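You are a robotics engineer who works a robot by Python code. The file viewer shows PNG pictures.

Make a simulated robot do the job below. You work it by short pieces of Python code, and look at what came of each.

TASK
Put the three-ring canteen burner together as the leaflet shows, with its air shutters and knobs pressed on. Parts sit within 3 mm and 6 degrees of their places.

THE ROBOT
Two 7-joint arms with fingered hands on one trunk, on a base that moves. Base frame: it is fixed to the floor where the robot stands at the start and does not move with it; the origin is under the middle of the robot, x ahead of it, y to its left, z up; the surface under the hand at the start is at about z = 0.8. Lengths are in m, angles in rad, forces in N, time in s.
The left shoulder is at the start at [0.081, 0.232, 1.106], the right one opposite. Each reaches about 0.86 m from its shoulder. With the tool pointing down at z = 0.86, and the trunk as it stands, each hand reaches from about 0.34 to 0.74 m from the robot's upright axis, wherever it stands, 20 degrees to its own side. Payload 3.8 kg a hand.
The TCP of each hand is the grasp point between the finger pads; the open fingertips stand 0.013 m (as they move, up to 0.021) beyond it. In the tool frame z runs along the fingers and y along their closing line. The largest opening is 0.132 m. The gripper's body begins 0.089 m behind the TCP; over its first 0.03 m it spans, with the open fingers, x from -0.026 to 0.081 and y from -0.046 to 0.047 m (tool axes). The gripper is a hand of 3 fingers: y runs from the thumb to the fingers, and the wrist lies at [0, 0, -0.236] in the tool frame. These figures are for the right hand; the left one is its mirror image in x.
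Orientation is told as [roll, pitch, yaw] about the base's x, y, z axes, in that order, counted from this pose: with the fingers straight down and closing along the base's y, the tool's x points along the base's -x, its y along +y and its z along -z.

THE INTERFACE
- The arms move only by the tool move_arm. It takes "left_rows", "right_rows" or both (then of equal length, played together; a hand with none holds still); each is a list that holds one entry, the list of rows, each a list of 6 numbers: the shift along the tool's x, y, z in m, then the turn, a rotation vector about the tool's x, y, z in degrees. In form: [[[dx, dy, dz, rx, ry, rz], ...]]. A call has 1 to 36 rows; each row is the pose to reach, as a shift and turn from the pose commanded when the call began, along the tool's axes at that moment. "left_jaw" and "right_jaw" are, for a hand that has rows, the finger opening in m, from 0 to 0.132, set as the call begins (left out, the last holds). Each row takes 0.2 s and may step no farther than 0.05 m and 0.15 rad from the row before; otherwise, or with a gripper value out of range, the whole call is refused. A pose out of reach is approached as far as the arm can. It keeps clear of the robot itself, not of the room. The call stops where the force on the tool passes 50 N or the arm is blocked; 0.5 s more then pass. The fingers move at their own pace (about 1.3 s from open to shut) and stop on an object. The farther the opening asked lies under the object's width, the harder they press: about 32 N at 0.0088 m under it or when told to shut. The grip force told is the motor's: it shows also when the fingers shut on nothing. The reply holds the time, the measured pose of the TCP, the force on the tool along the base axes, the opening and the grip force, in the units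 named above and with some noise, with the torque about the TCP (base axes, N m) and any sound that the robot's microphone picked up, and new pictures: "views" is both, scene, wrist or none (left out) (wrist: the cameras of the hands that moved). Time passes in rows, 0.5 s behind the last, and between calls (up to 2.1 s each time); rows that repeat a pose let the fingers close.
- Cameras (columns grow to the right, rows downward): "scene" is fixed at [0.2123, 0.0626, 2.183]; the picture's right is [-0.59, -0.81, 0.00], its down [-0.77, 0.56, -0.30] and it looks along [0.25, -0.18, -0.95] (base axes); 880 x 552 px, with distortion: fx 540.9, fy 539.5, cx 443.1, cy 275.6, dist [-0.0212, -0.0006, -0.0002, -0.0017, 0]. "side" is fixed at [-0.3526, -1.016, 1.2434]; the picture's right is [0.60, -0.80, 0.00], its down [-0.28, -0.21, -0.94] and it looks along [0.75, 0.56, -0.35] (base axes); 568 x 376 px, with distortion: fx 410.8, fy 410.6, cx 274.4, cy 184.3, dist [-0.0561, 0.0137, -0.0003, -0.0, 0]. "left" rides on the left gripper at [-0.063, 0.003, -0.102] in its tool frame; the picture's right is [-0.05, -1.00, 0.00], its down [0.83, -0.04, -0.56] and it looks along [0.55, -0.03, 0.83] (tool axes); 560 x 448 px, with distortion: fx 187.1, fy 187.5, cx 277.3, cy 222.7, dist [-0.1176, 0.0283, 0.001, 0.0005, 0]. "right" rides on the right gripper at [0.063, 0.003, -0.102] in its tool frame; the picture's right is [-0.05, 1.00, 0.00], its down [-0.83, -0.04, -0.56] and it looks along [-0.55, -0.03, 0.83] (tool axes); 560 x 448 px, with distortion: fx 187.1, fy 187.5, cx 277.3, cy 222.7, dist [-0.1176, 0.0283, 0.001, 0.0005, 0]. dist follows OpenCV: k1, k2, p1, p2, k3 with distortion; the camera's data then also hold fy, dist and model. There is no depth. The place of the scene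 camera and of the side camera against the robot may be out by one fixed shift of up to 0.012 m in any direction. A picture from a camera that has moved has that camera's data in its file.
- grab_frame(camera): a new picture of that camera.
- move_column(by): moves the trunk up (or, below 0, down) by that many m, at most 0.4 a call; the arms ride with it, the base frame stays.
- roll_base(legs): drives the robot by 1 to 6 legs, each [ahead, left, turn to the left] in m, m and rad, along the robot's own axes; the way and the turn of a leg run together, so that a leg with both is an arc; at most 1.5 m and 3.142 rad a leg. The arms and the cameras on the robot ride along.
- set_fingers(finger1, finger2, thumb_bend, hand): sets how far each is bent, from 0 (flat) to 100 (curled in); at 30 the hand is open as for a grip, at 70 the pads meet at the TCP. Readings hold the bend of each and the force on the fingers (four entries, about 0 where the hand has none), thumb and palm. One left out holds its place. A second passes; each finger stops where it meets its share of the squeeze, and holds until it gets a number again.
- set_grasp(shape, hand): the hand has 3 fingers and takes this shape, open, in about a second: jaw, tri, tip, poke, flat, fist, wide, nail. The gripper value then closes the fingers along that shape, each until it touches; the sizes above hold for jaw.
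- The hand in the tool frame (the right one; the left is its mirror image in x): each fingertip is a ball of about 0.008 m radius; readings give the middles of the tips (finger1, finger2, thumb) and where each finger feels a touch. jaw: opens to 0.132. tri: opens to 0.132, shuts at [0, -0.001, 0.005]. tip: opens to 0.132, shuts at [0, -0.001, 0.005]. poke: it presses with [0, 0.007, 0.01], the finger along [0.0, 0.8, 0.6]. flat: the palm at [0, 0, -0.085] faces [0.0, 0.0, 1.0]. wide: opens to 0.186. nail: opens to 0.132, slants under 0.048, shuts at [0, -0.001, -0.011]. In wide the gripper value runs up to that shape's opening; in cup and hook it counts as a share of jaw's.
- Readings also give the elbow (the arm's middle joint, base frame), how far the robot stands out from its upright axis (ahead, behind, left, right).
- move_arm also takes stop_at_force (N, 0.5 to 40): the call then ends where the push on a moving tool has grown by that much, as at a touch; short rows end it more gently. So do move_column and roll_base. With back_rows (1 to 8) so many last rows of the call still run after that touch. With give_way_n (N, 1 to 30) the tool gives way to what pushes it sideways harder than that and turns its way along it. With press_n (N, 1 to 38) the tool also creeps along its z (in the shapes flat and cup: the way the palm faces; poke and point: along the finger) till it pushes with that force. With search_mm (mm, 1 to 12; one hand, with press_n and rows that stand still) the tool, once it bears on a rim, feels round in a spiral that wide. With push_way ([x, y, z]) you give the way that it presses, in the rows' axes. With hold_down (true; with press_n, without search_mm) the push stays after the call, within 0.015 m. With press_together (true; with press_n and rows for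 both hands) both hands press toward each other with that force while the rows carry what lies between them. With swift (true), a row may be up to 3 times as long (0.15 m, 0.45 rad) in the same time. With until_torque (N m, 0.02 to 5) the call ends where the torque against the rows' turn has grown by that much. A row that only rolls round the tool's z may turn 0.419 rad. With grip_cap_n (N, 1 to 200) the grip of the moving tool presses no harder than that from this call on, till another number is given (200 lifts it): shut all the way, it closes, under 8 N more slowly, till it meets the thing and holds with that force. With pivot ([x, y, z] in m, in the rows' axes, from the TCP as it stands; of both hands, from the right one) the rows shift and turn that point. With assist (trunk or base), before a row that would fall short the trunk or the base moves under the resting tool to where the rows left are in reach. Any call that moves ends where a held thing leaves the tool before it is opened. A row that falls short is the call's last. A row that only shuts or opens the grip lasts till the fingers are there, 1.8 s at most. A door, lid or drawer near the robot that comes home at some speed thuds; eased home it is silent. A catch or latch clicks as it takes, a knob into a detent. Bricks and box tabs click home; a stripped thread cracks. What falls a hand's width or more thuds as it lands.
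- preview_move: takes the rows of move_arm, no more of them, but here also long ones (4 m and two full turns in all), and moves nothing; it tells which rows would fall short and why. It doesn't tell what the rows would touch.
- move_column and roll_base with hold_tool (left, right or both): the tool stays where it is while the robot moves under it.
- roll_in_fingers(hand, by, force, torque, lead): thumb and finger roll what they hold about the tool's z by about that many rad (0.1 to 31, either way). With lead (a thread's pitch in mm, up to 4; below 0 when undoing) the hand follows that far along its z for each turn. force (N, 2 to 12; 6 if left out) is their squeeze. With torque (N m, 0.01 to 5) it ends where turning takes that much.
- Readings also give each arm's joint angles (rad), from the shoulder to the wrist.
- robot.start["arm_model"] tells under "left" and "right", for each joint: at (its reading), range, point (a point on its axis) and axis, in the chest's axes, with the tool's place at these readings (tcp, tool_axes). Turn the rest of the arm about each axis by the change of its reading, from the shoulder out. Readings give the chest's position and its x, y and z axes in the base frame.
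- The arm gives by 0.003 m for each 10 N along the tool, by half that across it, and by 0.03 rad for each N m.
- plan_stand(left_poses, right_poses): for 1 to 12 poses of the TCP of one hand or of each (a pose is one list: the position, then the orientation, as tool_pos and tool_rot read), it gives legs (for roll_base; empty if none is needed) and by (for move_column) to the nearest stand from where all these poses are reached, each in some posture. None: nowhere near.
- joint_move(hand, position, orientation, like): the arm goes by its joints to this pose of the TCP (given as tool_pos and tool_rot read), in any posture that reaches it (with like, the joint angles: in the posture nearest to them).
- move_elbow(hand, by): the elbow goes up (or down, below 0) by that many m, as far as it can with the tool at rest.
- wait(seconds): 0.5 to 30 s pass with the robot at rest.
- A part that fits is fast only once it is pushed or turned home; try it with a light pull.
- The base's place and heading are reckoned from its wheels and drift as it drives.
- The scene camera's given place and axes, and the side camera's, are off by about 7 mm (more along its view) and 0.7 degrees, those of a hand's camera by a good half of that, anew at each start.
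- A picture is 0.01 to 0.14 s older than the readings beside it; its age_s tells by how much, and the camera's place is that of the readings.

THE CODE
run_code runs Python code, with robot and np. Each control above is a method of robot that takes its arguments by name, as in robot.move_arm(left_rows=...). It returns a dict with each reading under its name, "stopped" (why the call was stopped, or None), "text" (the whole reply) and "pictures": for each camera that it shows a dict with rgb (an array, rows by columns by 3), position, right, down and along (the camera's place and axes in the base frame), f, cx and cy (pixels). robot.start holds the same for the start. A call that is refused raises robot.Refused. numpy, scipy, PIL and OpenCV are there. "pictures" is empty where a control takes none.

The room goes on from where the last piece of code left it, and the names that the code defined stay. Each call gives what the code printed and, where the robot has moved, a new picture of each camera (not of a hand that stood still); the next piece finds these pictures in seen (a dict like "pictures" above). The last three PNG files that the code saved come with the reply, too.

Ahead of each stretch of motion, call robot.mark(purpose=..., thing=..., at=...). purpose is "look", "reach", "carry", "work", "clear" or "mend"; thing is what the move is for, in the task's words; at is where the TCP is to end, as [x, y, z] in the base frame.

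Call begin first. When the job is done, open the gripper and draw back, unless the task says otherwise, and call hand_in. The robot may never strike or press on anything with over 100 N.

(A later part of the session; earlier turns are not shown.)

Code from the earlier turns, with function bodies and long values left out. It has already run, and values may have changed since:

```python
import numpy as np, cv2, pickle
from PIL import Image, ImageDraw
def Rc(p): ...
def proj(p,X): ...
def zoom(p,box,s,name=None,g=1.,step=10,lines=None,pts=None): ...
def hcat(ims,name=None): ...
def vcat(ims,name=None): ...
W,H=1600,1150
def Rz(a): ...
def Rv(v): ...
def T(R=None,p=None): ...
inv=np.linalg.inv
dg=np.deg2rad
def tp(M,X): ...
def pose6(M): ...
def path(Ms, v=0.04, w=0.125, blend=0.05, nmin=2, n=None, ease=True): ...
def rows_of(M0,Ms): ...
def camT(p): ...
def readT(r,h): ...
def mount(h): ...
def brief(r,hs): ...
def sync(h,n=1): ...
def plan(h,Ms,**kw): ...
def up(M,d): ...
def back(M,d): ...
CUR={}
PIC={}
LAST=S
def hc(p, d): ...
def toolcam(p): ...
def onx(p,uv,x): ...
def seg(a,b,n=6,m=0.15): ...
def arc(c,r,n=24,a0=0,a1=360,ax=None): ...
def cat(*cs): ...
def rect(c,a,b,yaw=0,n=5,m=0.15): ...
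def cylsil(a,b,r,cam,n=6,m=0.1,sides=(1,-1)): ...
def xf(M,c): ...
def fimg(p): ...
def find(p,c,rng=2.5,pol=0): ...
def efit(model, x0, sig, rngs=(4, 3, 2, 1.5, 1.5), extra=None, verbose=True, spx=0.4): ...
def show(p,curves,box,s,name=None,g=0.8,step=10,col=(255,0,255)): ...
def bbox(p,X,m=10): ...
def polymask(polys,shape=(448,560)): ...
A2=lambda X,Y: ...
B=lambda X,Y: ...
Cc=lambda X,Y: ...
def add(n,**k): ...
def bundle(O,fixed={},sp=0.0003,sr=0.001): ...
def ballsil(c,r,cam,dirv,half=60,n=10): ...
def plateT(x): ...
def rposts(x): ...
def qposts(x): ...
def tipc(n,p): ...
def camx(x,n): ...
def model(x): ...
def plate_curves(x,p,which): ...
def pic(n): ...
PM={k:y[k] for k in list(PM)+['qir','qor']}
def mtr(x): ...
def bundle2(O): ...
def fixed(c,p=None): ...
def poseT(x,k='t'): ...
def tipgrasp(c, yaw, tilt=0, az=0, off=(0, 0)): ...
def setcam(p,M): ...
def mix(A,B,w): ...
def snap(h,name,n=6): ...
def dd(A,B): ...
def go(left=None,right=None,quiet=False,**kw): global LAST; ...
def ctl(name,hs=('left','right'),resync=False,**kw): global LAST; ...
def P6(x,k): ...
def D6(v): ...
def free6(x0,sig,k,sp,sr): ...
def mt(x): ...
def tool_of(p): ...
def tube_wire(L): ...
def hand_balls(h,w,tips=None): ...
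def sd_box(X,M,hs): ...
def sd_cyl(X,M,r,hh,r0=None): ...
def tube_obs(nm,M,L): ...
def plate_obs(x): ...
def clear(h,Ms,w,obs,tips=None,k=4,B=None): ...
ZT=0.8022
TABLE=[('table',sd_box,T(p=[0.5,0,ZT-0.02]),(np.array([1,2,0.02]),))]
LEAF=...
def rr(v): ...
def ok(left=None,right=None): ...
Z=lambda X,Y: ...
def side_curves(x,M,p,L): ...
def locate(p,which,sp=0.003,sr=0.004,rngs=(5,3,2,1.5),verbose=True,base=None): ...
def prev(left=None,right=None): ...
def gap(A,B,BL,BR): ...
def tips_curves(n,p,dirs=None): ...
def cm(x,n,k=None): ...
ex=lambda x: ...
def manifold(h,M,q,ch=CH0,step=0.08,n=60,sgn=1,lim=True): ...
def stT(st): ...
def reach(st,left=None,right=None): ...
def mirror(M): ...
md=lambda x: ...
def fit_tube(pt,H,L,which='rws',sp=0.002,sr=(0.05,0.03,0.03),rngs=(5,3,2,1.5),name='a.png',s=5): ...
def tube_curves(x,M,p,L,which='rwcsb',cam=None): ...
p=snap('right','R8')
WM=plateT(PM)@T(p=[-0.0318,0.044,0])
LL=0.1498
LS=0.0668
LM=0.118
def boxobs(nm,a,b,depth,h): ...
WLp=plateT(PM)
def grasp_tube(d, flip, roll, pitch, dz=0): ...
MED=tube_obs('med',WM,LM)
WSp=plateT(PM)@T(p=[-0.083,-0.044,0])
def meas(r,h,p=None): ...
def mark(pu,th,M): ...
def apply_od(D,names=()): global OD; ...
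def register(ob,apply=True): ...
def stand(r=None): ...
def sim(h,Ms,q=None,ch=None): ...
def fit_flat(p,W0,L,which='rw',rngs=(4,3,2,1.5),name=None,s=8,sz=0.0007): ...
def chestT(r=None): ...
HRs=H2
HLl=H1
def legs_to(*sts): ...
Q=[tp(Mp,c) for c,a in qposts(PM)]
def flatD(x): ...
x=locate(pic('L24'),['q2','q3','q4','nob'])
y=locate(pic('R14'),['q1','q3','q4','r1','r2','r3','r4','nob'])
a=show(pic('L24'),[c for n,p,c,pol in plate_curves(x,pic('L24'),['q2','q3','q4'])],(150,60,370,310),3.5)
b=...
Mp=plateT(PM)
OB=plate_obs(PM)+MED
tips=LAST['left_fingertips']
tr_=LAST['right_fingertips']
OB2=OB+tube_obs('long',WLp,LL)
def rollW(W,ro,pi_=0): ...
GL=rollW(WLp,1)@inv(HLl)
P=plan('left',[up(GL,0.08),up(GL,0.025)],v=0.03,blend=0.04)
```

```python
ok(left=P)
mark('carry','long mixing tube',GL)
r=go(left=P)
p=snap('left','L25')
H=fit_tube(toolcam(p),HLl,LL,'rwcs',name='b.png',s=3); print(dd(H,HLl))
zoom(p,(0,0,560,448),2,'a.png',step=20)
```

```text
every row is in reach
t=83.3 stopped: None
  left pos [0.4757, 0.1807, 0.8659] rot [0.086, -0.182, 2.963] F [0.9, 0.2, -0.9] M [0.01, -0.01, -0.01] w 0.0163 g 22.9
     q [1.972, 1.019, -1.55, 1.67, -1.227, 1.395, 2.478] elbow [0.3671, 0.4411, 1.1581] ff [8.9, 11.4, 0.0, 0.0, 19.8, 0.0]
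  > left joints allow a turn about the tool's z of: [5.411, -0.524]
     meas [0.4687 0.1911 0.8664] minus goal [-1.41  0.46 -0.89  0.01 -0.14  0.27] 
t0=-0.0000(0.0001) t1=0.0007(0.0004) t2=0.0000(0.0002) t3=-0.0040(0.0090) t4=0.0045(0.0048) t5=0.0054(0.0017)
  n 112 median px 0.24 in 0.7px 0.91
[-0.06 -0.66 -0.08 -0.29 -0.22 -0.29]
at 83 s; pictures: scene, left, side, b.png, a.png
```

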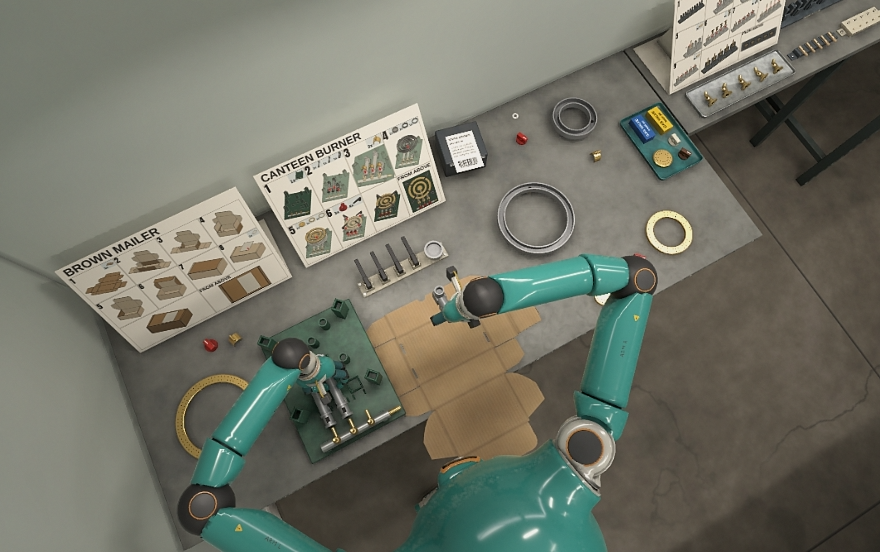

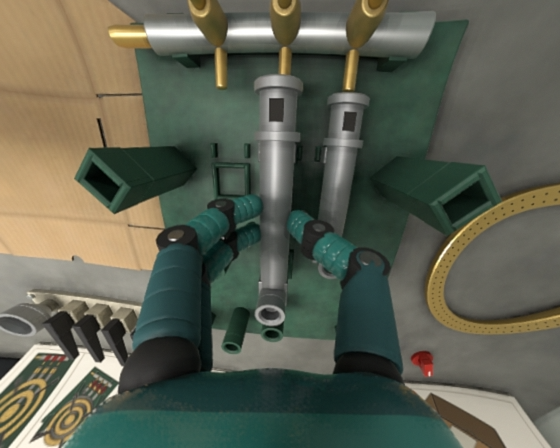

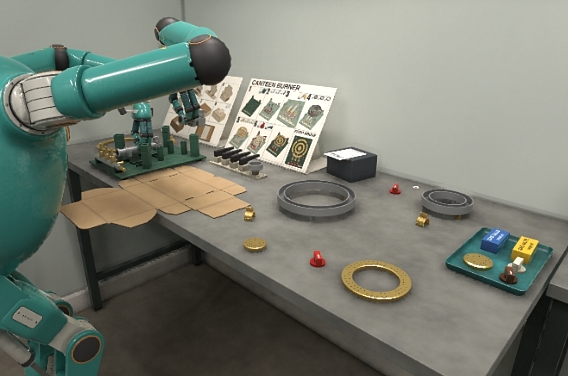

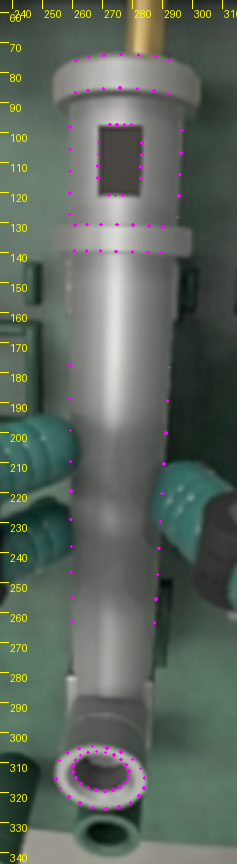

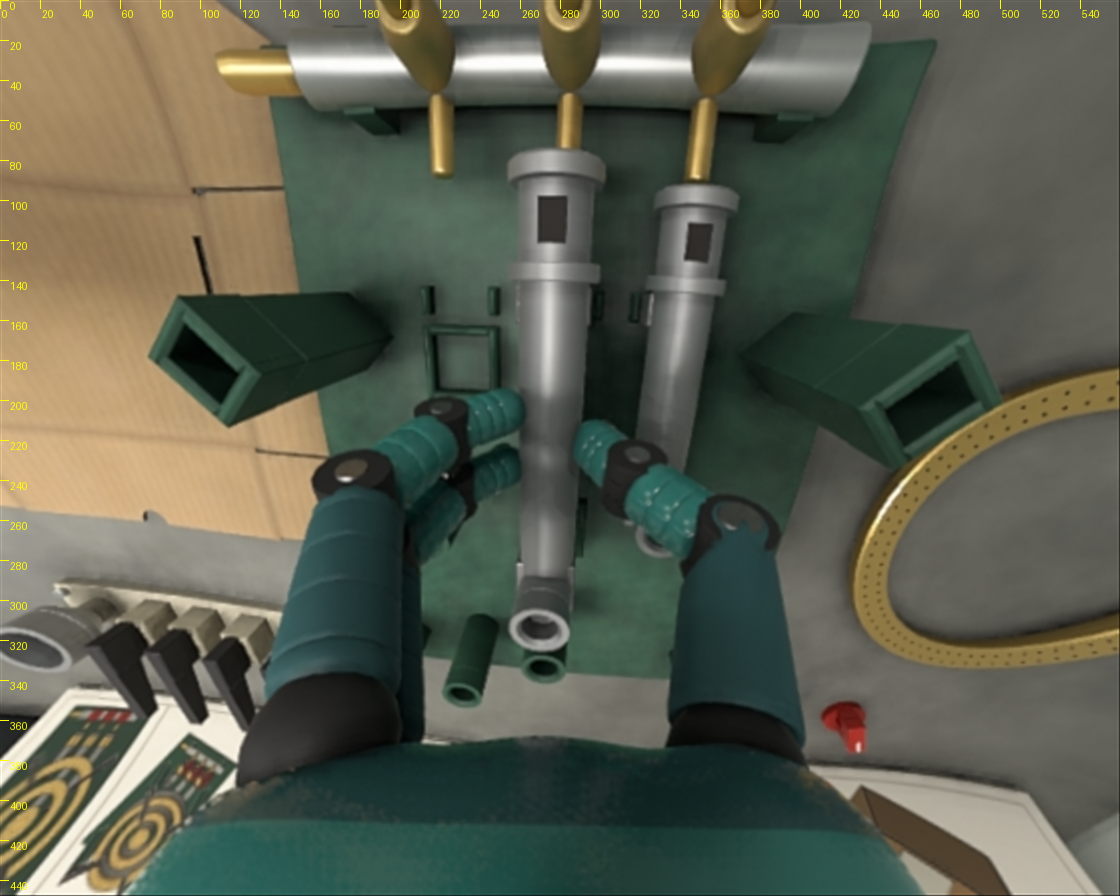

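```python
HLl=H
x=locate(p,['q3','q4','r2','r3','nob']); print(dd(plateT(x),Mp))
Wnow=CUR['left']@HLl
print('tube in plate',dd(inv(plateT(x))@Wnow,np.eye(4)))
# medium tube check
Wm=plateT(x)@inv(Mp)@WM
Hm=fit_tube(p,Wm,LM,'wcs',name='b.png',s=4); print(dd(inv(plateT(x))@Hm,np.eye(4)))
show(p,[c for n,pp,c,pol in plate_curves(x,p,['q3','q4','r2','r3'])],(60,0,520,370),2.6,'a.png')
```

```text
px=0.5332(0.0001) py=0.1805(0.0001) pz=0.8175(0.0001) pa=-0.1548(0.0009) prx=0.0005(0.0020) pry=-0.0014(0.0010)
  n 133 median px 0.21 in 0.7px 0.91
[ 0.84  0.5   1.14  0.03 -0.08 -0.26]
tube in plate [-0.76  0.26 23.89  0.73  0.33  0.57]
t0=0.0002(0.0004) t1=0.0002(0.0006) t2=0.0019(0.0015) t3=0.0005(0.0184) t4=0.0038(0.0137) t5=-0.0003(0.0053)
  n 73 median px 0.24 in 0.7px 0.99
[-31.63  44.16   1.94   0.03   0.22  -0.02]
at 83 s; pictures: b.png, a.png
```

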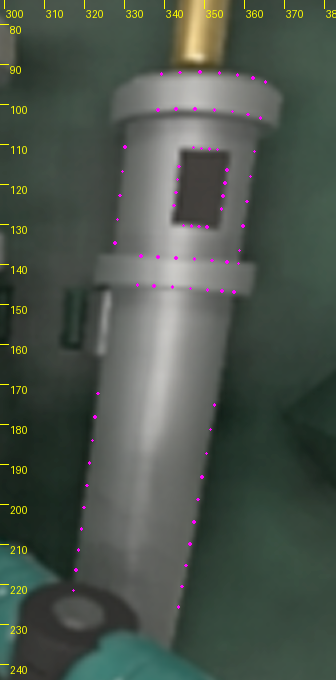

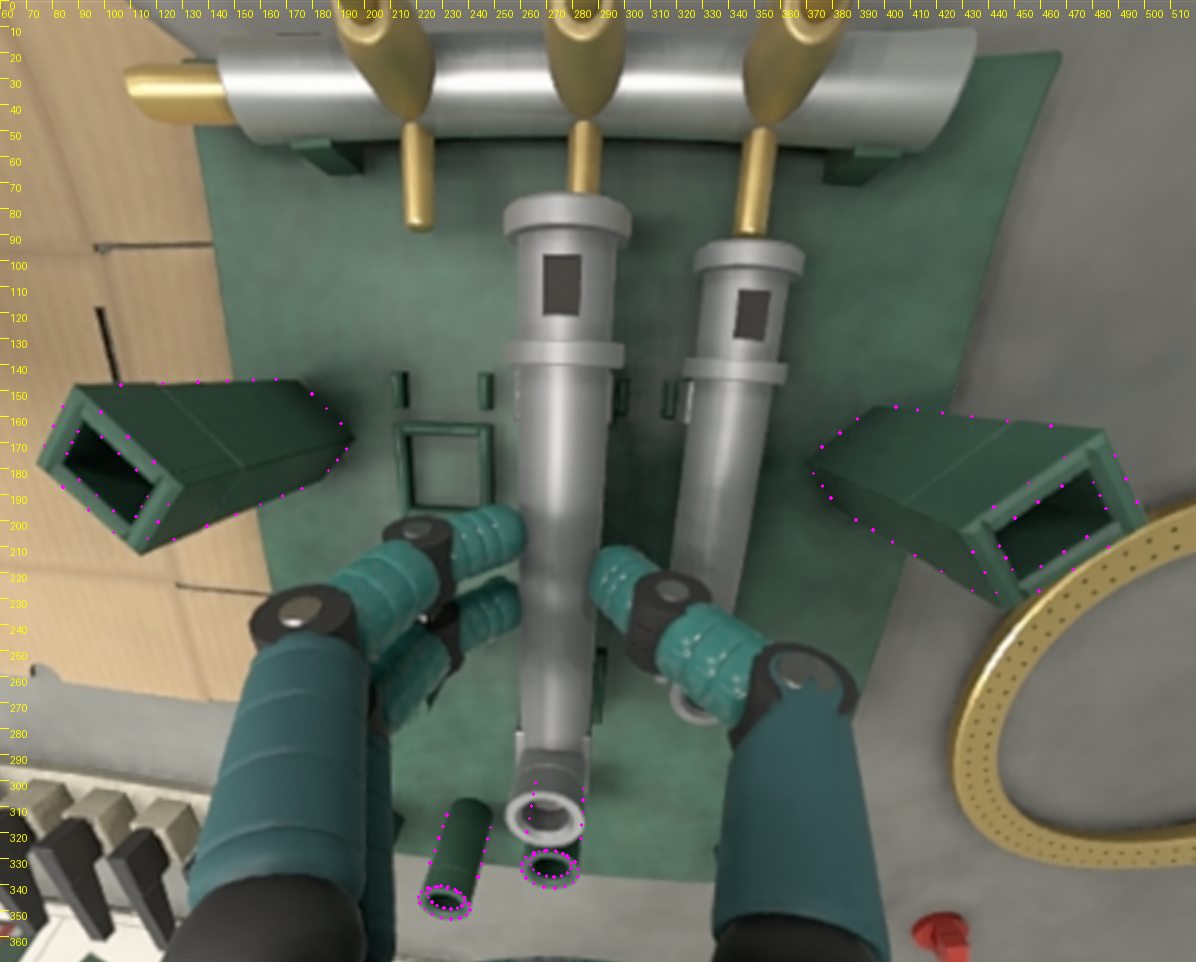

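```python
GL=rollW(plateT(x),0.7)@inv(HLl)
P=[up(GL,d) for d in (0.017,0.011,0.006,0.002,-0.001,-0.003)]
ok(left=P)
r=go(left=P,stop_at_force=6)
p=snap('left','L26')
H=fit_tube(toolcam(p),HLl,LL,'rwcs',name='b.png',s=3); print(dd(H,HLl))
x=locate(p,['q3','q4','r2','r3','nob']); print(dd(plateT(x),Mp))
print('tube in plate',dd(inv(plateT(x))@CUR['left']@H,np.eye(4)))
```

```text
every row is in reach
t=85.1 stopped: stopped in row 6 (left hand): the force on the tool changed by as much as was asked; the commanded pose now lies on the row's line, as far along as the tool got
  left pos [0.4762, 0.1806, 0.8439] rot [0.087, -0.183, 2.947] F [0.0, -0.6, -1.1] M [-0.02, 0.02, -0.02] w 0.0164 g 23.2
     q [1.936, 1.002, -1.56, 1.66, -1.257, 1.367, 2.459] elbow [0.3699, 0.4417, 1.1469] ff [8.7, 11.4, 0.0, 0.0, 19.8, 0.0]
  > left joints allow a turn about the tool's z of: [5.411, -0.524]
  > stopped in row 6 (left hand): the force on the tool changed by as much as was asked; the commanded pose now lies on the row's line, as far along as the tool got
     meas [0.4698 0.1913 0.8447] minus goal [-0.96  0.26  4.65  0.07  0.21 -0.12] RESYNC
t0=0.0004(0.0001) t1=0.0005(0.0004) t2=0.0011(0.0002) t3=-0.0173(0.0098) t4=-0.0174(0.0048) t5=0.0073(0.0018)
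  n 111 median px 0.27 in 0.7px 0.93
[ 0.16 -0.36 -1.16 -1.01  1.05 -0.14]
px=0.5320(0.0001) py=0.1805(0.0001) pz=0.8172(0.0001) pa=-0.1516(0.0008) prx=0.0003(0.0016) pry=-0.0040(0.0009)
  n 133 median px 0.26 in 0.7px 0.77
[-0.4   0.47  0.85  0.02 -0.23 -0.08]
tube in plate [ 0.53  0.82  2.78 -0.26 -0.63  0.12]
at 85 s; pictures: scene, left, side, b.png
```

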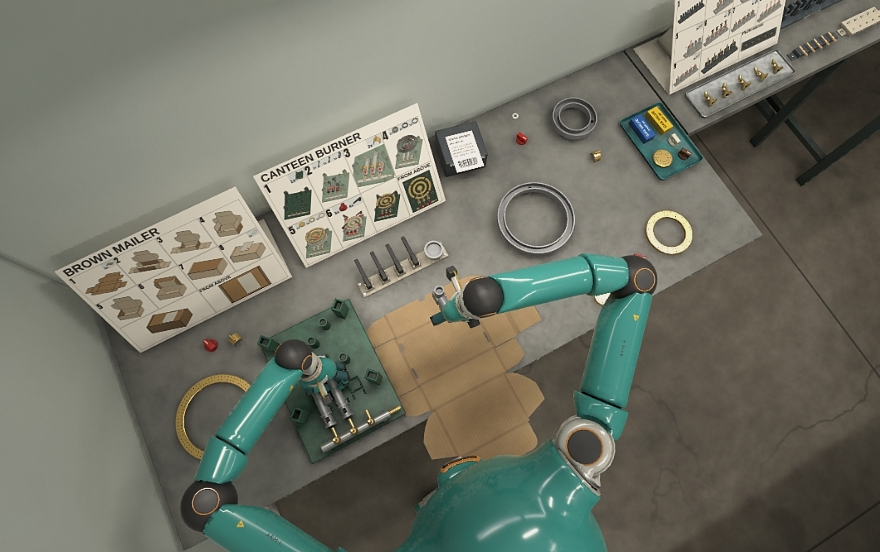

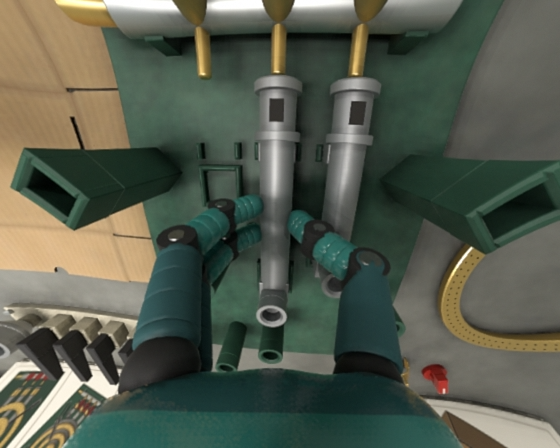

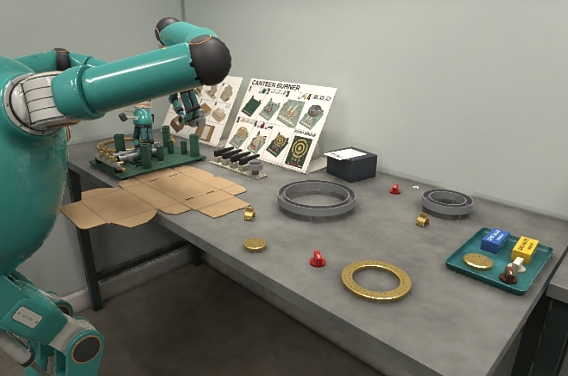

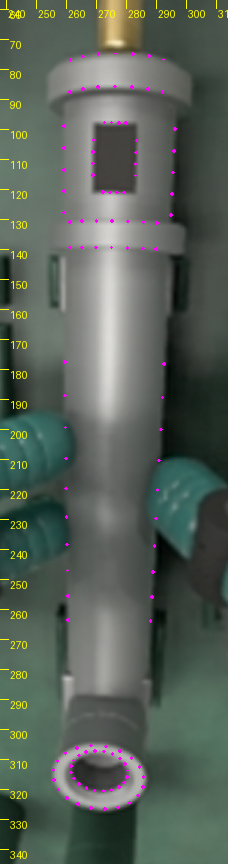

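```python
Hm=fit_tube(p,plateT(x)@inv(Mp)@WM,LM,'wcs',name='b.png',s=4); print(dd(inv(plateT(x))@Hm,np.eye(4)))
Hl=fit_tube(p,CUR['left']@H,LL,'wcs',name='b.png',s=4); print(dd(inv(plateT(x))@Hl,np.eye(4)))
zoom(p,(180,40,400,340),4,'a.png',g=0.6)
```

```text
t0=0.0002(0.0004) t1=0.0002(0.0005) t2=0.0019(0.0013) t3=0.0036(0.0161) t4=0.0030(0.0118) t5=-0.0005(0.0048)
  n 72 median px 0.13 in 0.7px 0.94
[-31.59  44.22   1.89   0.21   0.17  -0.03]
t0=0.0002(0.0003) t1=0.0000(0.0004) t2=0.0007(0.0015) t3=-0.0025(0.0174) t4=-0.0047(0.0109) t5=0.0005(0.0030)
  n 72 median px 0.25 in 0.7px 0.93
[ 0.67  0.85  3.47 -0.4  -0.89  0.15]
at 85 s; pictures: b.png, a.png
```

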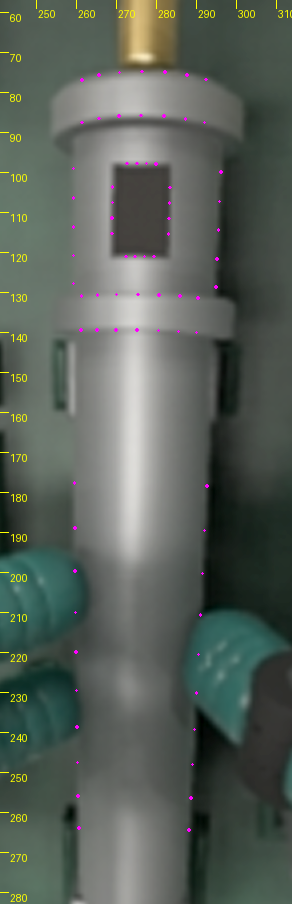

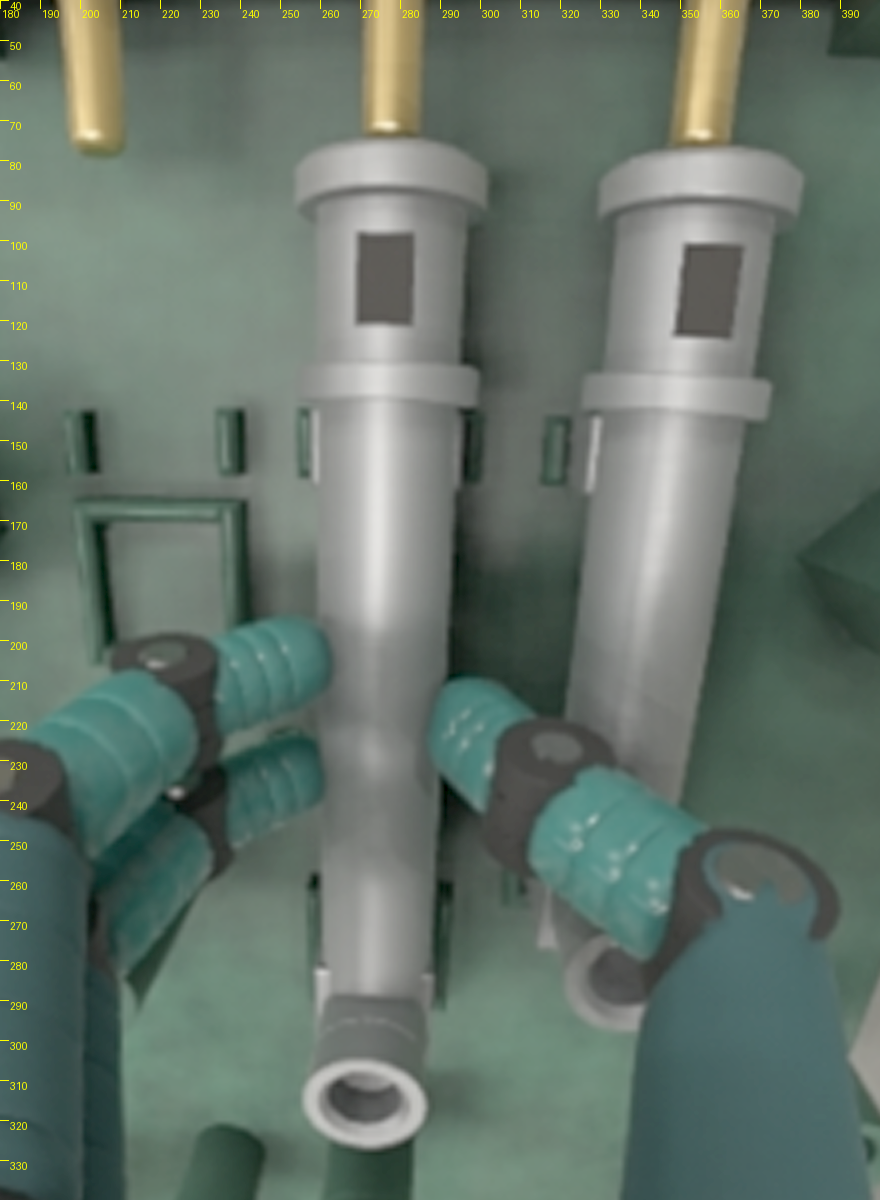

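```python
G=T(p=Mp[:3,:3]@[-0.0004,-0.0005,-0.001])@CUR['left']
P=[G,G,G]+path([G,up(G,0.07)],v=0.03)
ok(left=P)
mark('clear','long mixing tube',up(G,0.07))
r=go(left=P,left_jaw=0.024)
p=snap('left','L27')
x=locate(p,['q3','q4','r1','nob']); print(dd(plateT(x),Mp))
Hl=fit_tube(p,plateT(x),LL,'rwcs',name='b.png',s=4); print(dd(inv(plateT(x))@Hl,np.eye(4)))
zoom(p,(0,0,560,448),2,'a.png',step=20)
```

```text
every row is in reach
t=87.1 stopped: None
  left pos [0.4753, 0.1806, 0.915] rot [0.087, -0.183, 2.947] F [-0.5, 0.2, 1.0] M [-0.02, -0.01, -0.02] w 0.0245 g 0.1
     q [2.035, 1.044, -1.501, 1.665, -1.169, 1.489, 2.47] elbow [0.3646, 0.4445, 1.1754] ff [0.0, 0.0, 0.0, 0.1, 0.0, 0.0]
  > left joints allow a turn about the tool's z of: [5.585, -0.524]
     meas [0.469  0.1919 0.9149] minus goal [-0.35  1.01  1.14  0.01 -0.01  0.03] 
px=0.5326(0.0002) py=0.1803(0.0002) pz=0.8149(0.0003) pa=-0.1524(0.0011) prx=0.0002(0.0028) pry=-0.0010(0.0026)
  n 85 median px 0.27 in 0.7px 0.88
[ 0.23  0.29 -1.46  0.01 -0.06 -0.12]
t0=0.0004(0.0003) t1=0.0003(0.0005) t2=0.0009(0.0005) t3=0.0149(0.0126) t4=0.0048(0.0112) t5=-0.0029(0.0025)
  n 112 median px 0.25 in 0.7px 0.96
[ 0.37  0.3   0.85  0.85  0.27 -0.17]
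at 87 s; pictures: scene, left, side, b.png, a.png
```

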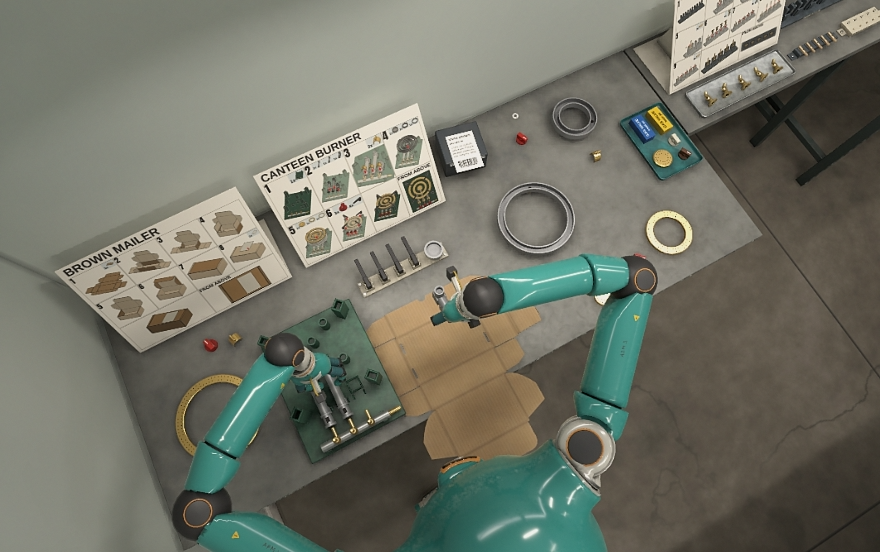

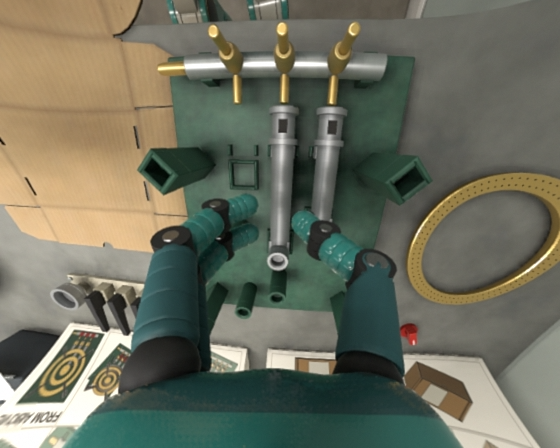

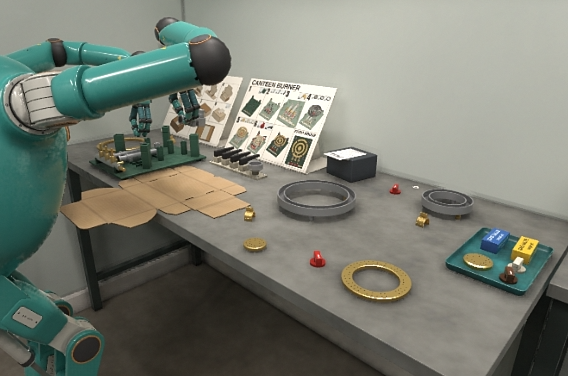

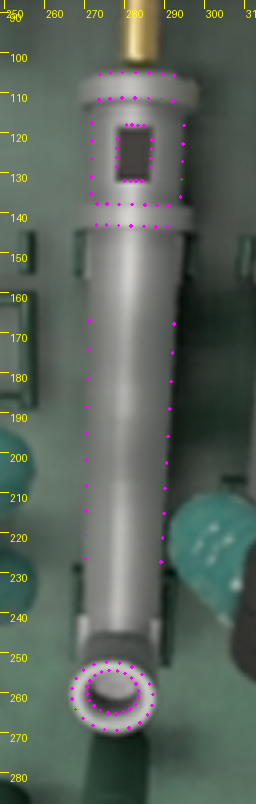

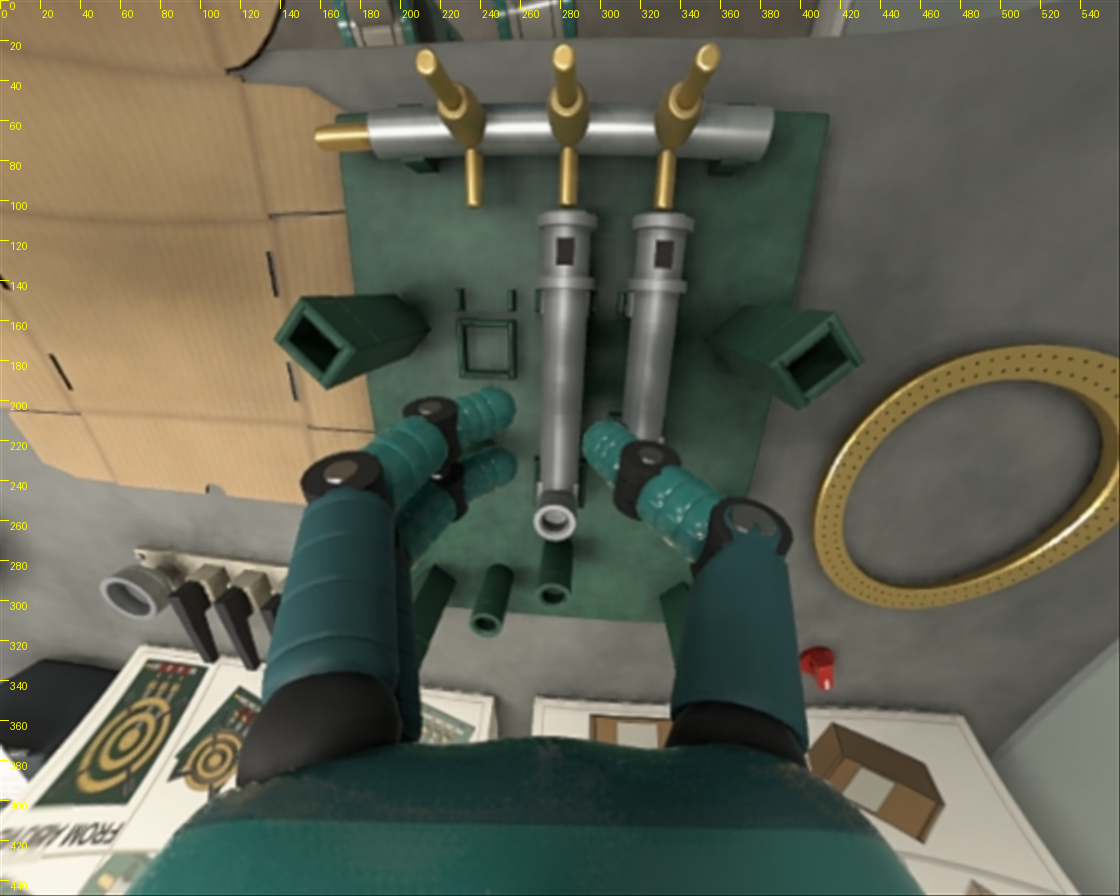

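```python
WL=WLp.copy()
S={'L':np.array([0.7195,0.3275,ZT+0.015]),'R1':np.array([0.35,-0.40,ZT+0.015]),'R2':np.array([0.57,-0.757,ZT+0.015])}
c=[]
for n in PIC:
    try: q=pic(n)
    except Exception: continue
    for k,X in S.items():
        z=(X-q['position'])@Rc(q)[2]; uv=proj(q,X); d=np.linalg.norm(X-q['position'])
        if z>0.4*d and 10<uv[0]<550 and 10<uv[1]<360: c.append((d,n,k,uv))
c.sort(key=lambda t:t[0])
ims=[]
for d,n,k,uv in c[:12]:
    w=max(14,0.032*187/d); im=zoom(pic(n),(uv[0]-w,uv[1]-w,uv[0]+w,uv[1]+w),150/w,step=0,g=0.8); ImageDraw.Draw(im).text((3,3),'%s %s %.2f'%(n,k,d),fill=(255,255,0)); ims.append(im)
vcat([hcat(ims[i:i+4]) for i in (0,4,8)],'a.png')
```

```text
at 87 s; pictures: a.png
```

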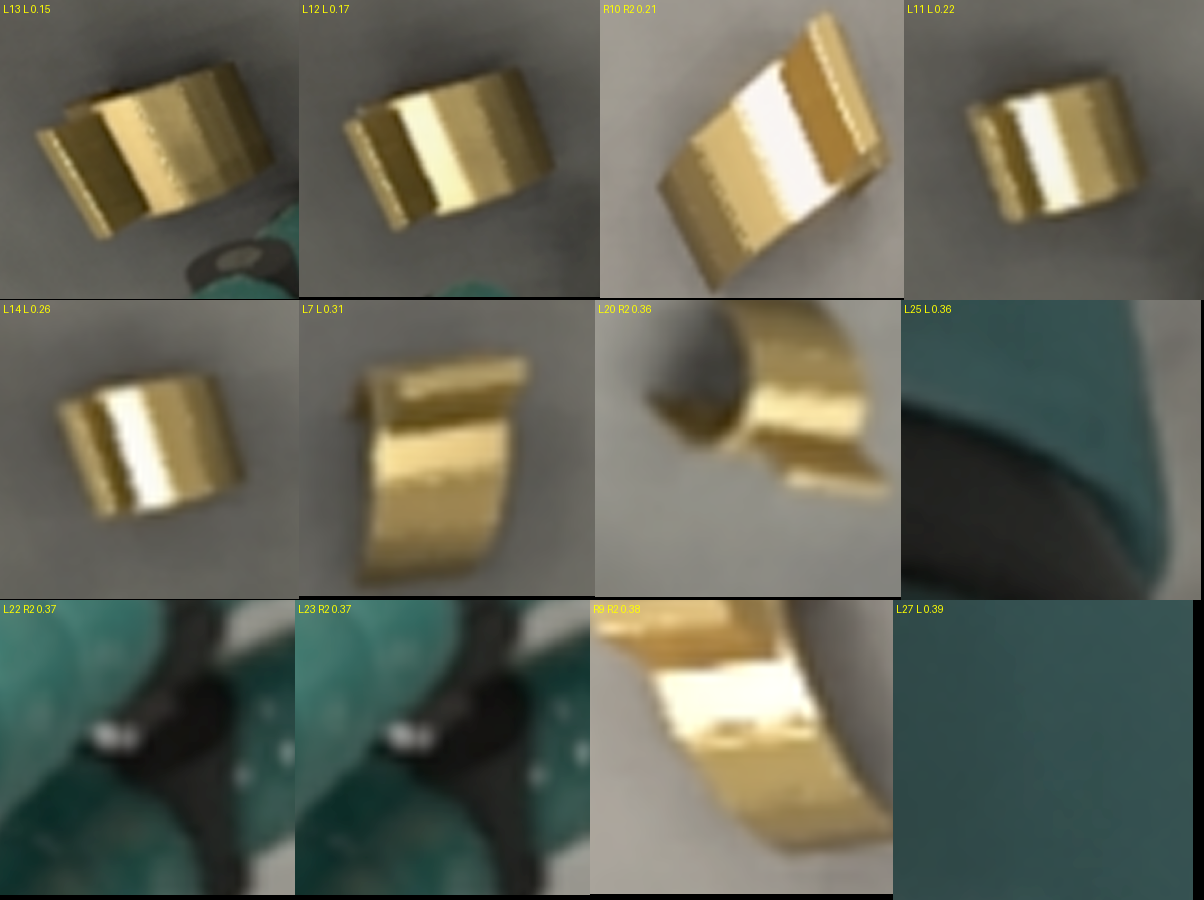

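```python
LONG=tube_obs('long',WL,LL)
OB=plate_obs(PM)+MED+LONG
Ls=tipgrasp(np.array([0.7195,0.3275,ZT+0.03]),190,10,10)
print(pose6(Ls))
Lh=back(Ls,0.05)
PLp=plan('left',[mix(up(CUR['left'],0.06),up(Lh,0.09),0.3),up(mix(CUR['left'],Lh,0.9),0.07),Lh],v=0.035,blend=0.05,n=14)
GS=rollW(WSp,1,1)@inv(HRs)
PRp=plan('right',[up(GS,0.13),up(GS,0.028)],v=0.035,blend=0.07,n=14)
print(clear('left',PLp,0.024,OB+LEAF+TABLE,None,4)); print(clear('right',PRp,0,OB,tr_,4))
Bt=np.array([[u,0,0.0196,0.0133] for u in np.linspace(-LS+0.005,0,8)]+[[0,0,0.012,0.018]])
print(clear('right',[M@HRs for M in PRp],0,OB,B=Bt))
print(min(np.linalg.norm(tp(a,[0,0,-0.2])-tp(b,[0,0,-0.2])) for a,b in zip(PLp,PRp)))
print(sim('left',PLp),sim('right',PRp))
prev(left=PLp,right=PRp);prev(left=PLp+[Ls],right=PRp+[GS]);
```

```text
[0.7187304546775173, 0.32736430839676833, 0.836631634888555, 0.0, 0.17453292519943298, -2.96705972839036]
[('q2', 38.0), ('medris', 44.7), ('r1', 52.5), ('q4', 53.4)]
[('q3', 9.1), ('noz', 18.5), ('longcol', 22.0), ('longtube', 22.4)]
[('noz', 12.7), ('q3', 17.2), ('longtube', 19.7), ('valve', 21.0)]
0.33128253972709126
(array([ 1.96,  0.82, -1.56,  0.72, -1.41,  1.33,  2.12]), np.float64(0.0001), array([0.38, 0.4 , 1.14])) (array([ 2.01,  0.47, -1.4 ,  1.92, -1.85,  1.48,  0.44]), np.float64(0.0001), array([ 0.37, -0.15,  1.13]))
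every row is in reach
every row is in reach
at 87 s; pictures: scene, side
```

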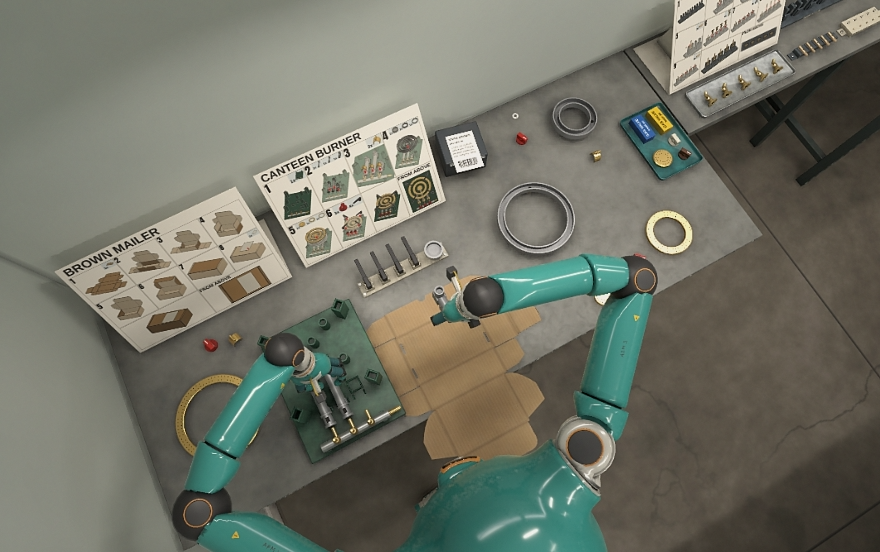

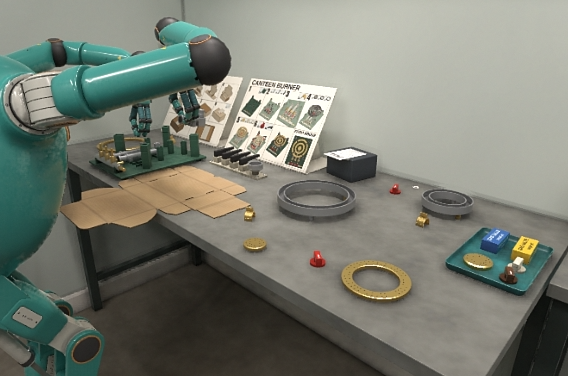

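```python
mark('carry','short mixing tube',GS)
r=go(left=PLp,right=PRp,left_jaw=0.03)
pl=snap('left','L28'); p=snap('right','R15')
H=fit_tube(toolcam(p),HRs,LS,'rwcs',sp=0.003,sr=(0.08,0.06,0.05),name='b.png',s=4); print(dd(H,HRs))
hcat([zoom(pl,(0,0,560,448),1.5,step=50),zoom(p,(0,0,560,448),1.5,step=50)],'a.png')
```

```text
t=90.6 stopped: None
  left pos [0.7197, 0.3155, 0.8876] rot [0.002, 0.177, -2.964] F [0.2, -0.2, 0.2] M [0.01, 0.04, 0.01] w 0.031 g 0.1
     q [1.958, 0.82, -1.564, 0.71, -1.403, 1.332, 2.119] elbow [0.3888, 0.3882, 1.1386] ff [0.0, 0.0, 0.0, 0.0, 0.0, 0.1]
  right pos [0.4005, 0.1419, 0.8692] rot [-0.101, 0.285, 2.966] F [-0.2, 0.4, -0.4] M [0.01, 0.01, -0.03] w 0.0235 g 32.2
     q [2.014, 0.48, -1.415, 1.918, -1.854, 1.468, 0.433] elbow [0.3687, -0.1606, 1.1311] ff [11.1, 16.3, 0.0, 0.0, 27.2, 0.1]
  > left joints allow a turn about the tool's z of: [5.061, -0.873]
  > right joints allow a turn about the tool's z of: [2.793, -3.491]
     meas [0.7122 0.3267 0.8885] minus goal [ 1.98  0.88  2.6  -0.13 -0.24  0.33] 
     meas [0.3936 0.1532 0.8697] minus goal [ 1.37 -1.87 -0.49 -0.03  0.08  0.  ] 
t0=-0.0016(0.0004) t1=0.0009(0.0009) t2=-0.0048(0.0004) t3=-0.0201(0.0196) t4=0.0857(0.0105) t5=0.0129(0.0069)
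  n 88 median px 0.15 in 0.7px 0.82
[-2.97 -0.56  4.11 -0.96 -4.96 -0.66]
at 91 s; pictures: scene, right, left, side, b.png, a.png
```

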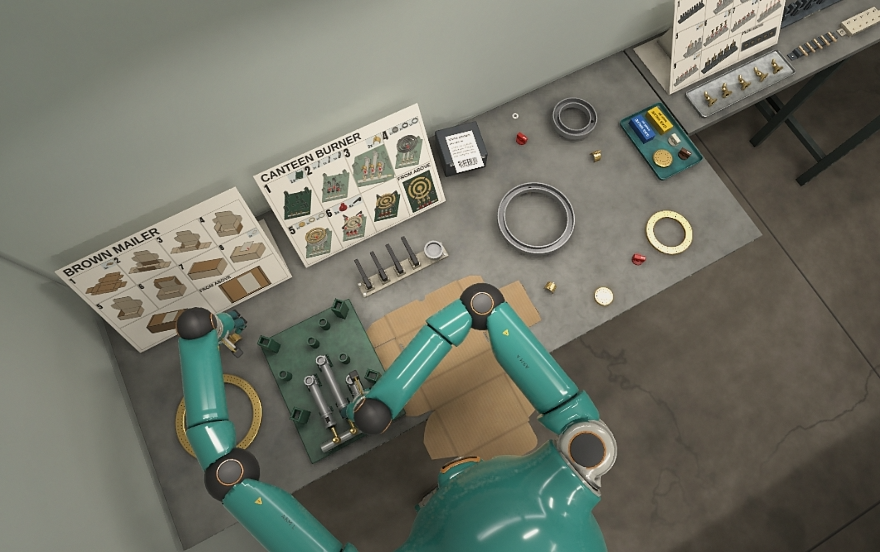

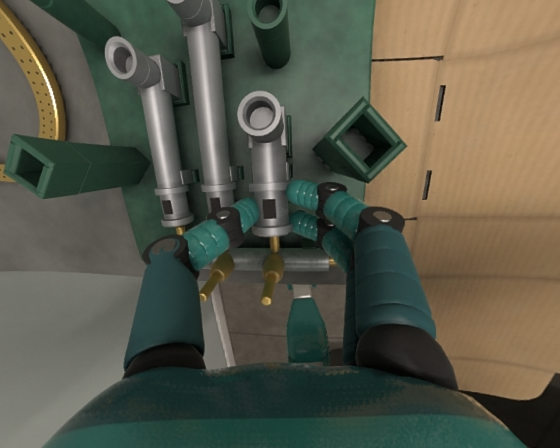

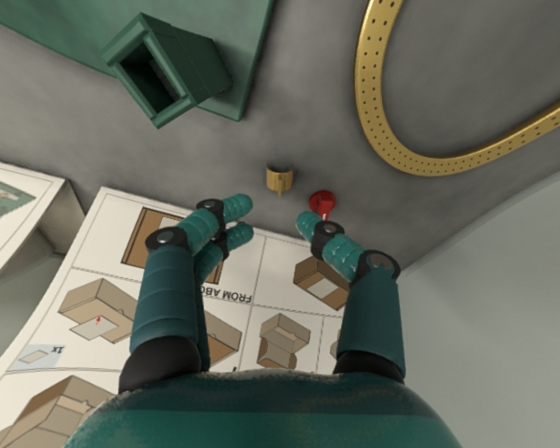

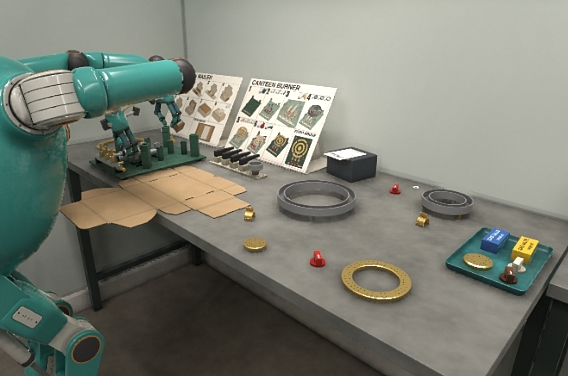

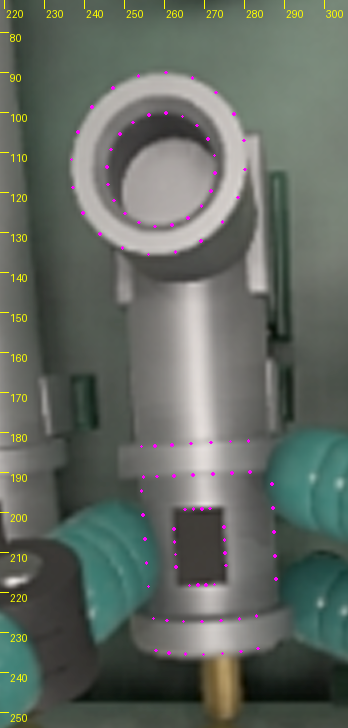

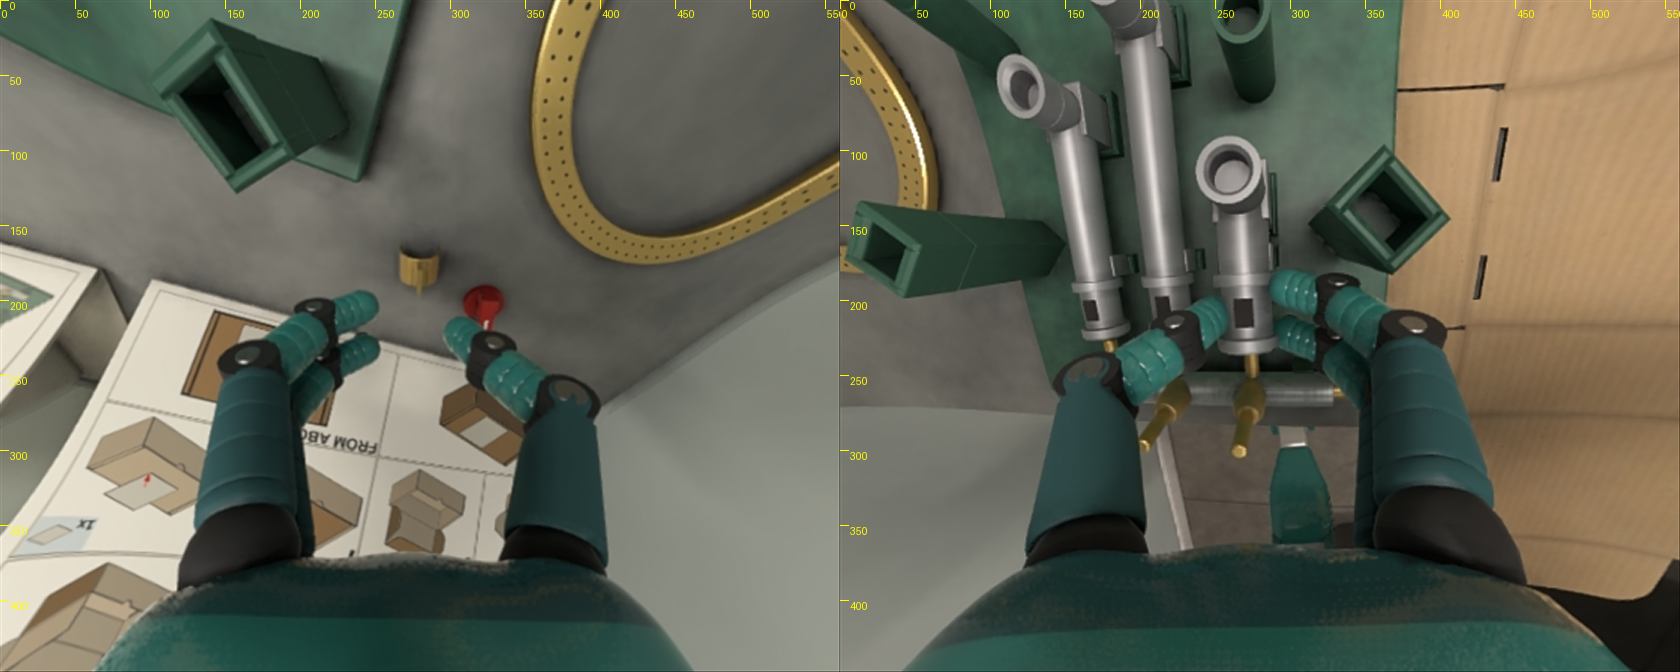

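```python
HRs=H
x=locate(p,['q3','q4','r1','nob']); Mx=plateT(x); print(dd(Mx,Mp))
Hl=fit_tube(p,Mx@inv(Mp)@WM,LM,'rwcs',name='b.png',s=4); print('med',dd(inv(Mx)@Hl,np.eye(4)))
print('tube in plate',dd(inv(Mx)@CUR['right']@H,np.eye(4)), dd(inv(Mp)@WSp,np.eye(4)))
tr_=LAST['right_fingertips']
for pi_ in (0,2,4):
  for ro in (0,2):
    G=rollW(WSp,ro,pi_)@inv(HRs)
    print(pi_,ro,clear('right',G,0,OB,tr_,5),clear('right',G,0.030,OB,None,3),sim('right',[G]))
show(p,[c for n,pp,c,pol in plate_curves(x,p,['q3','q4','r1'])],(0,0,430,320),2.8,'a.png')
```

```text
px=0.5310(0.0002) py=0.1805(0.0002) pz=0.8175(0.0003) pa=-0.1515(0.0012) prx=0.0007(0.0025) pry=0.0004(0.0025)
  n 42 median px 0.38 in 0.7px 0.76
[-1.43  0.46  1.13  0.04  0.02 -0.07]
t0=0.0003(0.0002) t1=0.0051(0.0006) t2=-0.0003(0.0005) t3=0.0518(0.0135) t4=0.0121(0.0103) t5=0.0020(0.0087)
  n 86 median px 0.23 in 0.7px 0.93
med [-31.46  49.09  -0.3    2.97   0.69   0.11]
tube in plate [-83.36 -43.1   22.15  -0.18   5.88   0.86] [-83. -44.   0.   0.   0.  -0.]
0 0 [('longcol', 4.5), ('longtube', 5.7), ('plate', 6.4), ('noz', 7.8), ('q3', 12.7)] [('longcol', 1.8), ('longtube', 1.9), ('plate', 5.6)] (array([ 2.  ,  0.43, -1.5 ,  1.96, -2.01,  1.48,  0.56]), np.float64(0.0), array([ 0.36, -0.14,  1.12]))
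0 2 [('longcol', 5.5), ('plate', 5.8), ('longtube', 6.6), ('noz', 8.0), ('q3', 12.1)] [('longtube', 2.7), ('longcol', 2.8), ('plate', 4.8)] (array([ 1.99,  0.45, -1.5 ,  1.99, -2.03,  1.46,  0.57]), np.float64(0.0001), array([ 0.37, -0.15,  1.12]))
2 0 [('longcol', 5.9), ('longtube', 6.5), ('noz', 7.4), ('plate', 8.6), ('q3', 11.6)] [('longtube', 2.6), ('longcol', 3.3), ('plate', 7.8)] (array([ 1.99,  0.44, -1.48,  1.94, -1.97,  1.47,  0.52]), np.float64(0.0), array([ 0.37, -0.14,  1.12]))
2 2 [('longcol', 6.9), ('longtube', 7.4), ('noz', 7.5), ('plate', 8.0), ('q3', 11.0)] [('longtube', 3.5), ('longcol', 4.2), ('plate', 6.9)] (array([ 1.98,  0.46, -1.48,  1.97, -2.  ,  1.45,  0.54]), np.float64(0.0), array([ 0.37, -0.15,  1.12]))
4 0 [('noz', 7.2), ('longcol', 7.3), ('longtube', 7.4), ('q3', 10.3), ('plate', 10.7)] [('longtube', 3.5), ('longcol', 4.7), ('q3', 8.2)] (array([ 1.99,  0.45, -1.46,  1.93, -1.94,  1.46,  0.49]), np.float64(0.0), array([ 0.37, -0.15,  1.12]))
4 2 [('noz', 7.4), ('longtube', 8.3), ('longcol', 8.3), ('q3', 9.8), ('plate', 10.1)] [('longtube', 4.3), ('longcol', 5.6), ('q3', 7.6)] (array([ 1.98,  0.47, -1.46,  1.95, -1.96,  1.44,  0.51]), np.float64(0.0), array([ 0.37, -0.15,  1.12]))
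at 91 s; pictures: b.png, a.png
```

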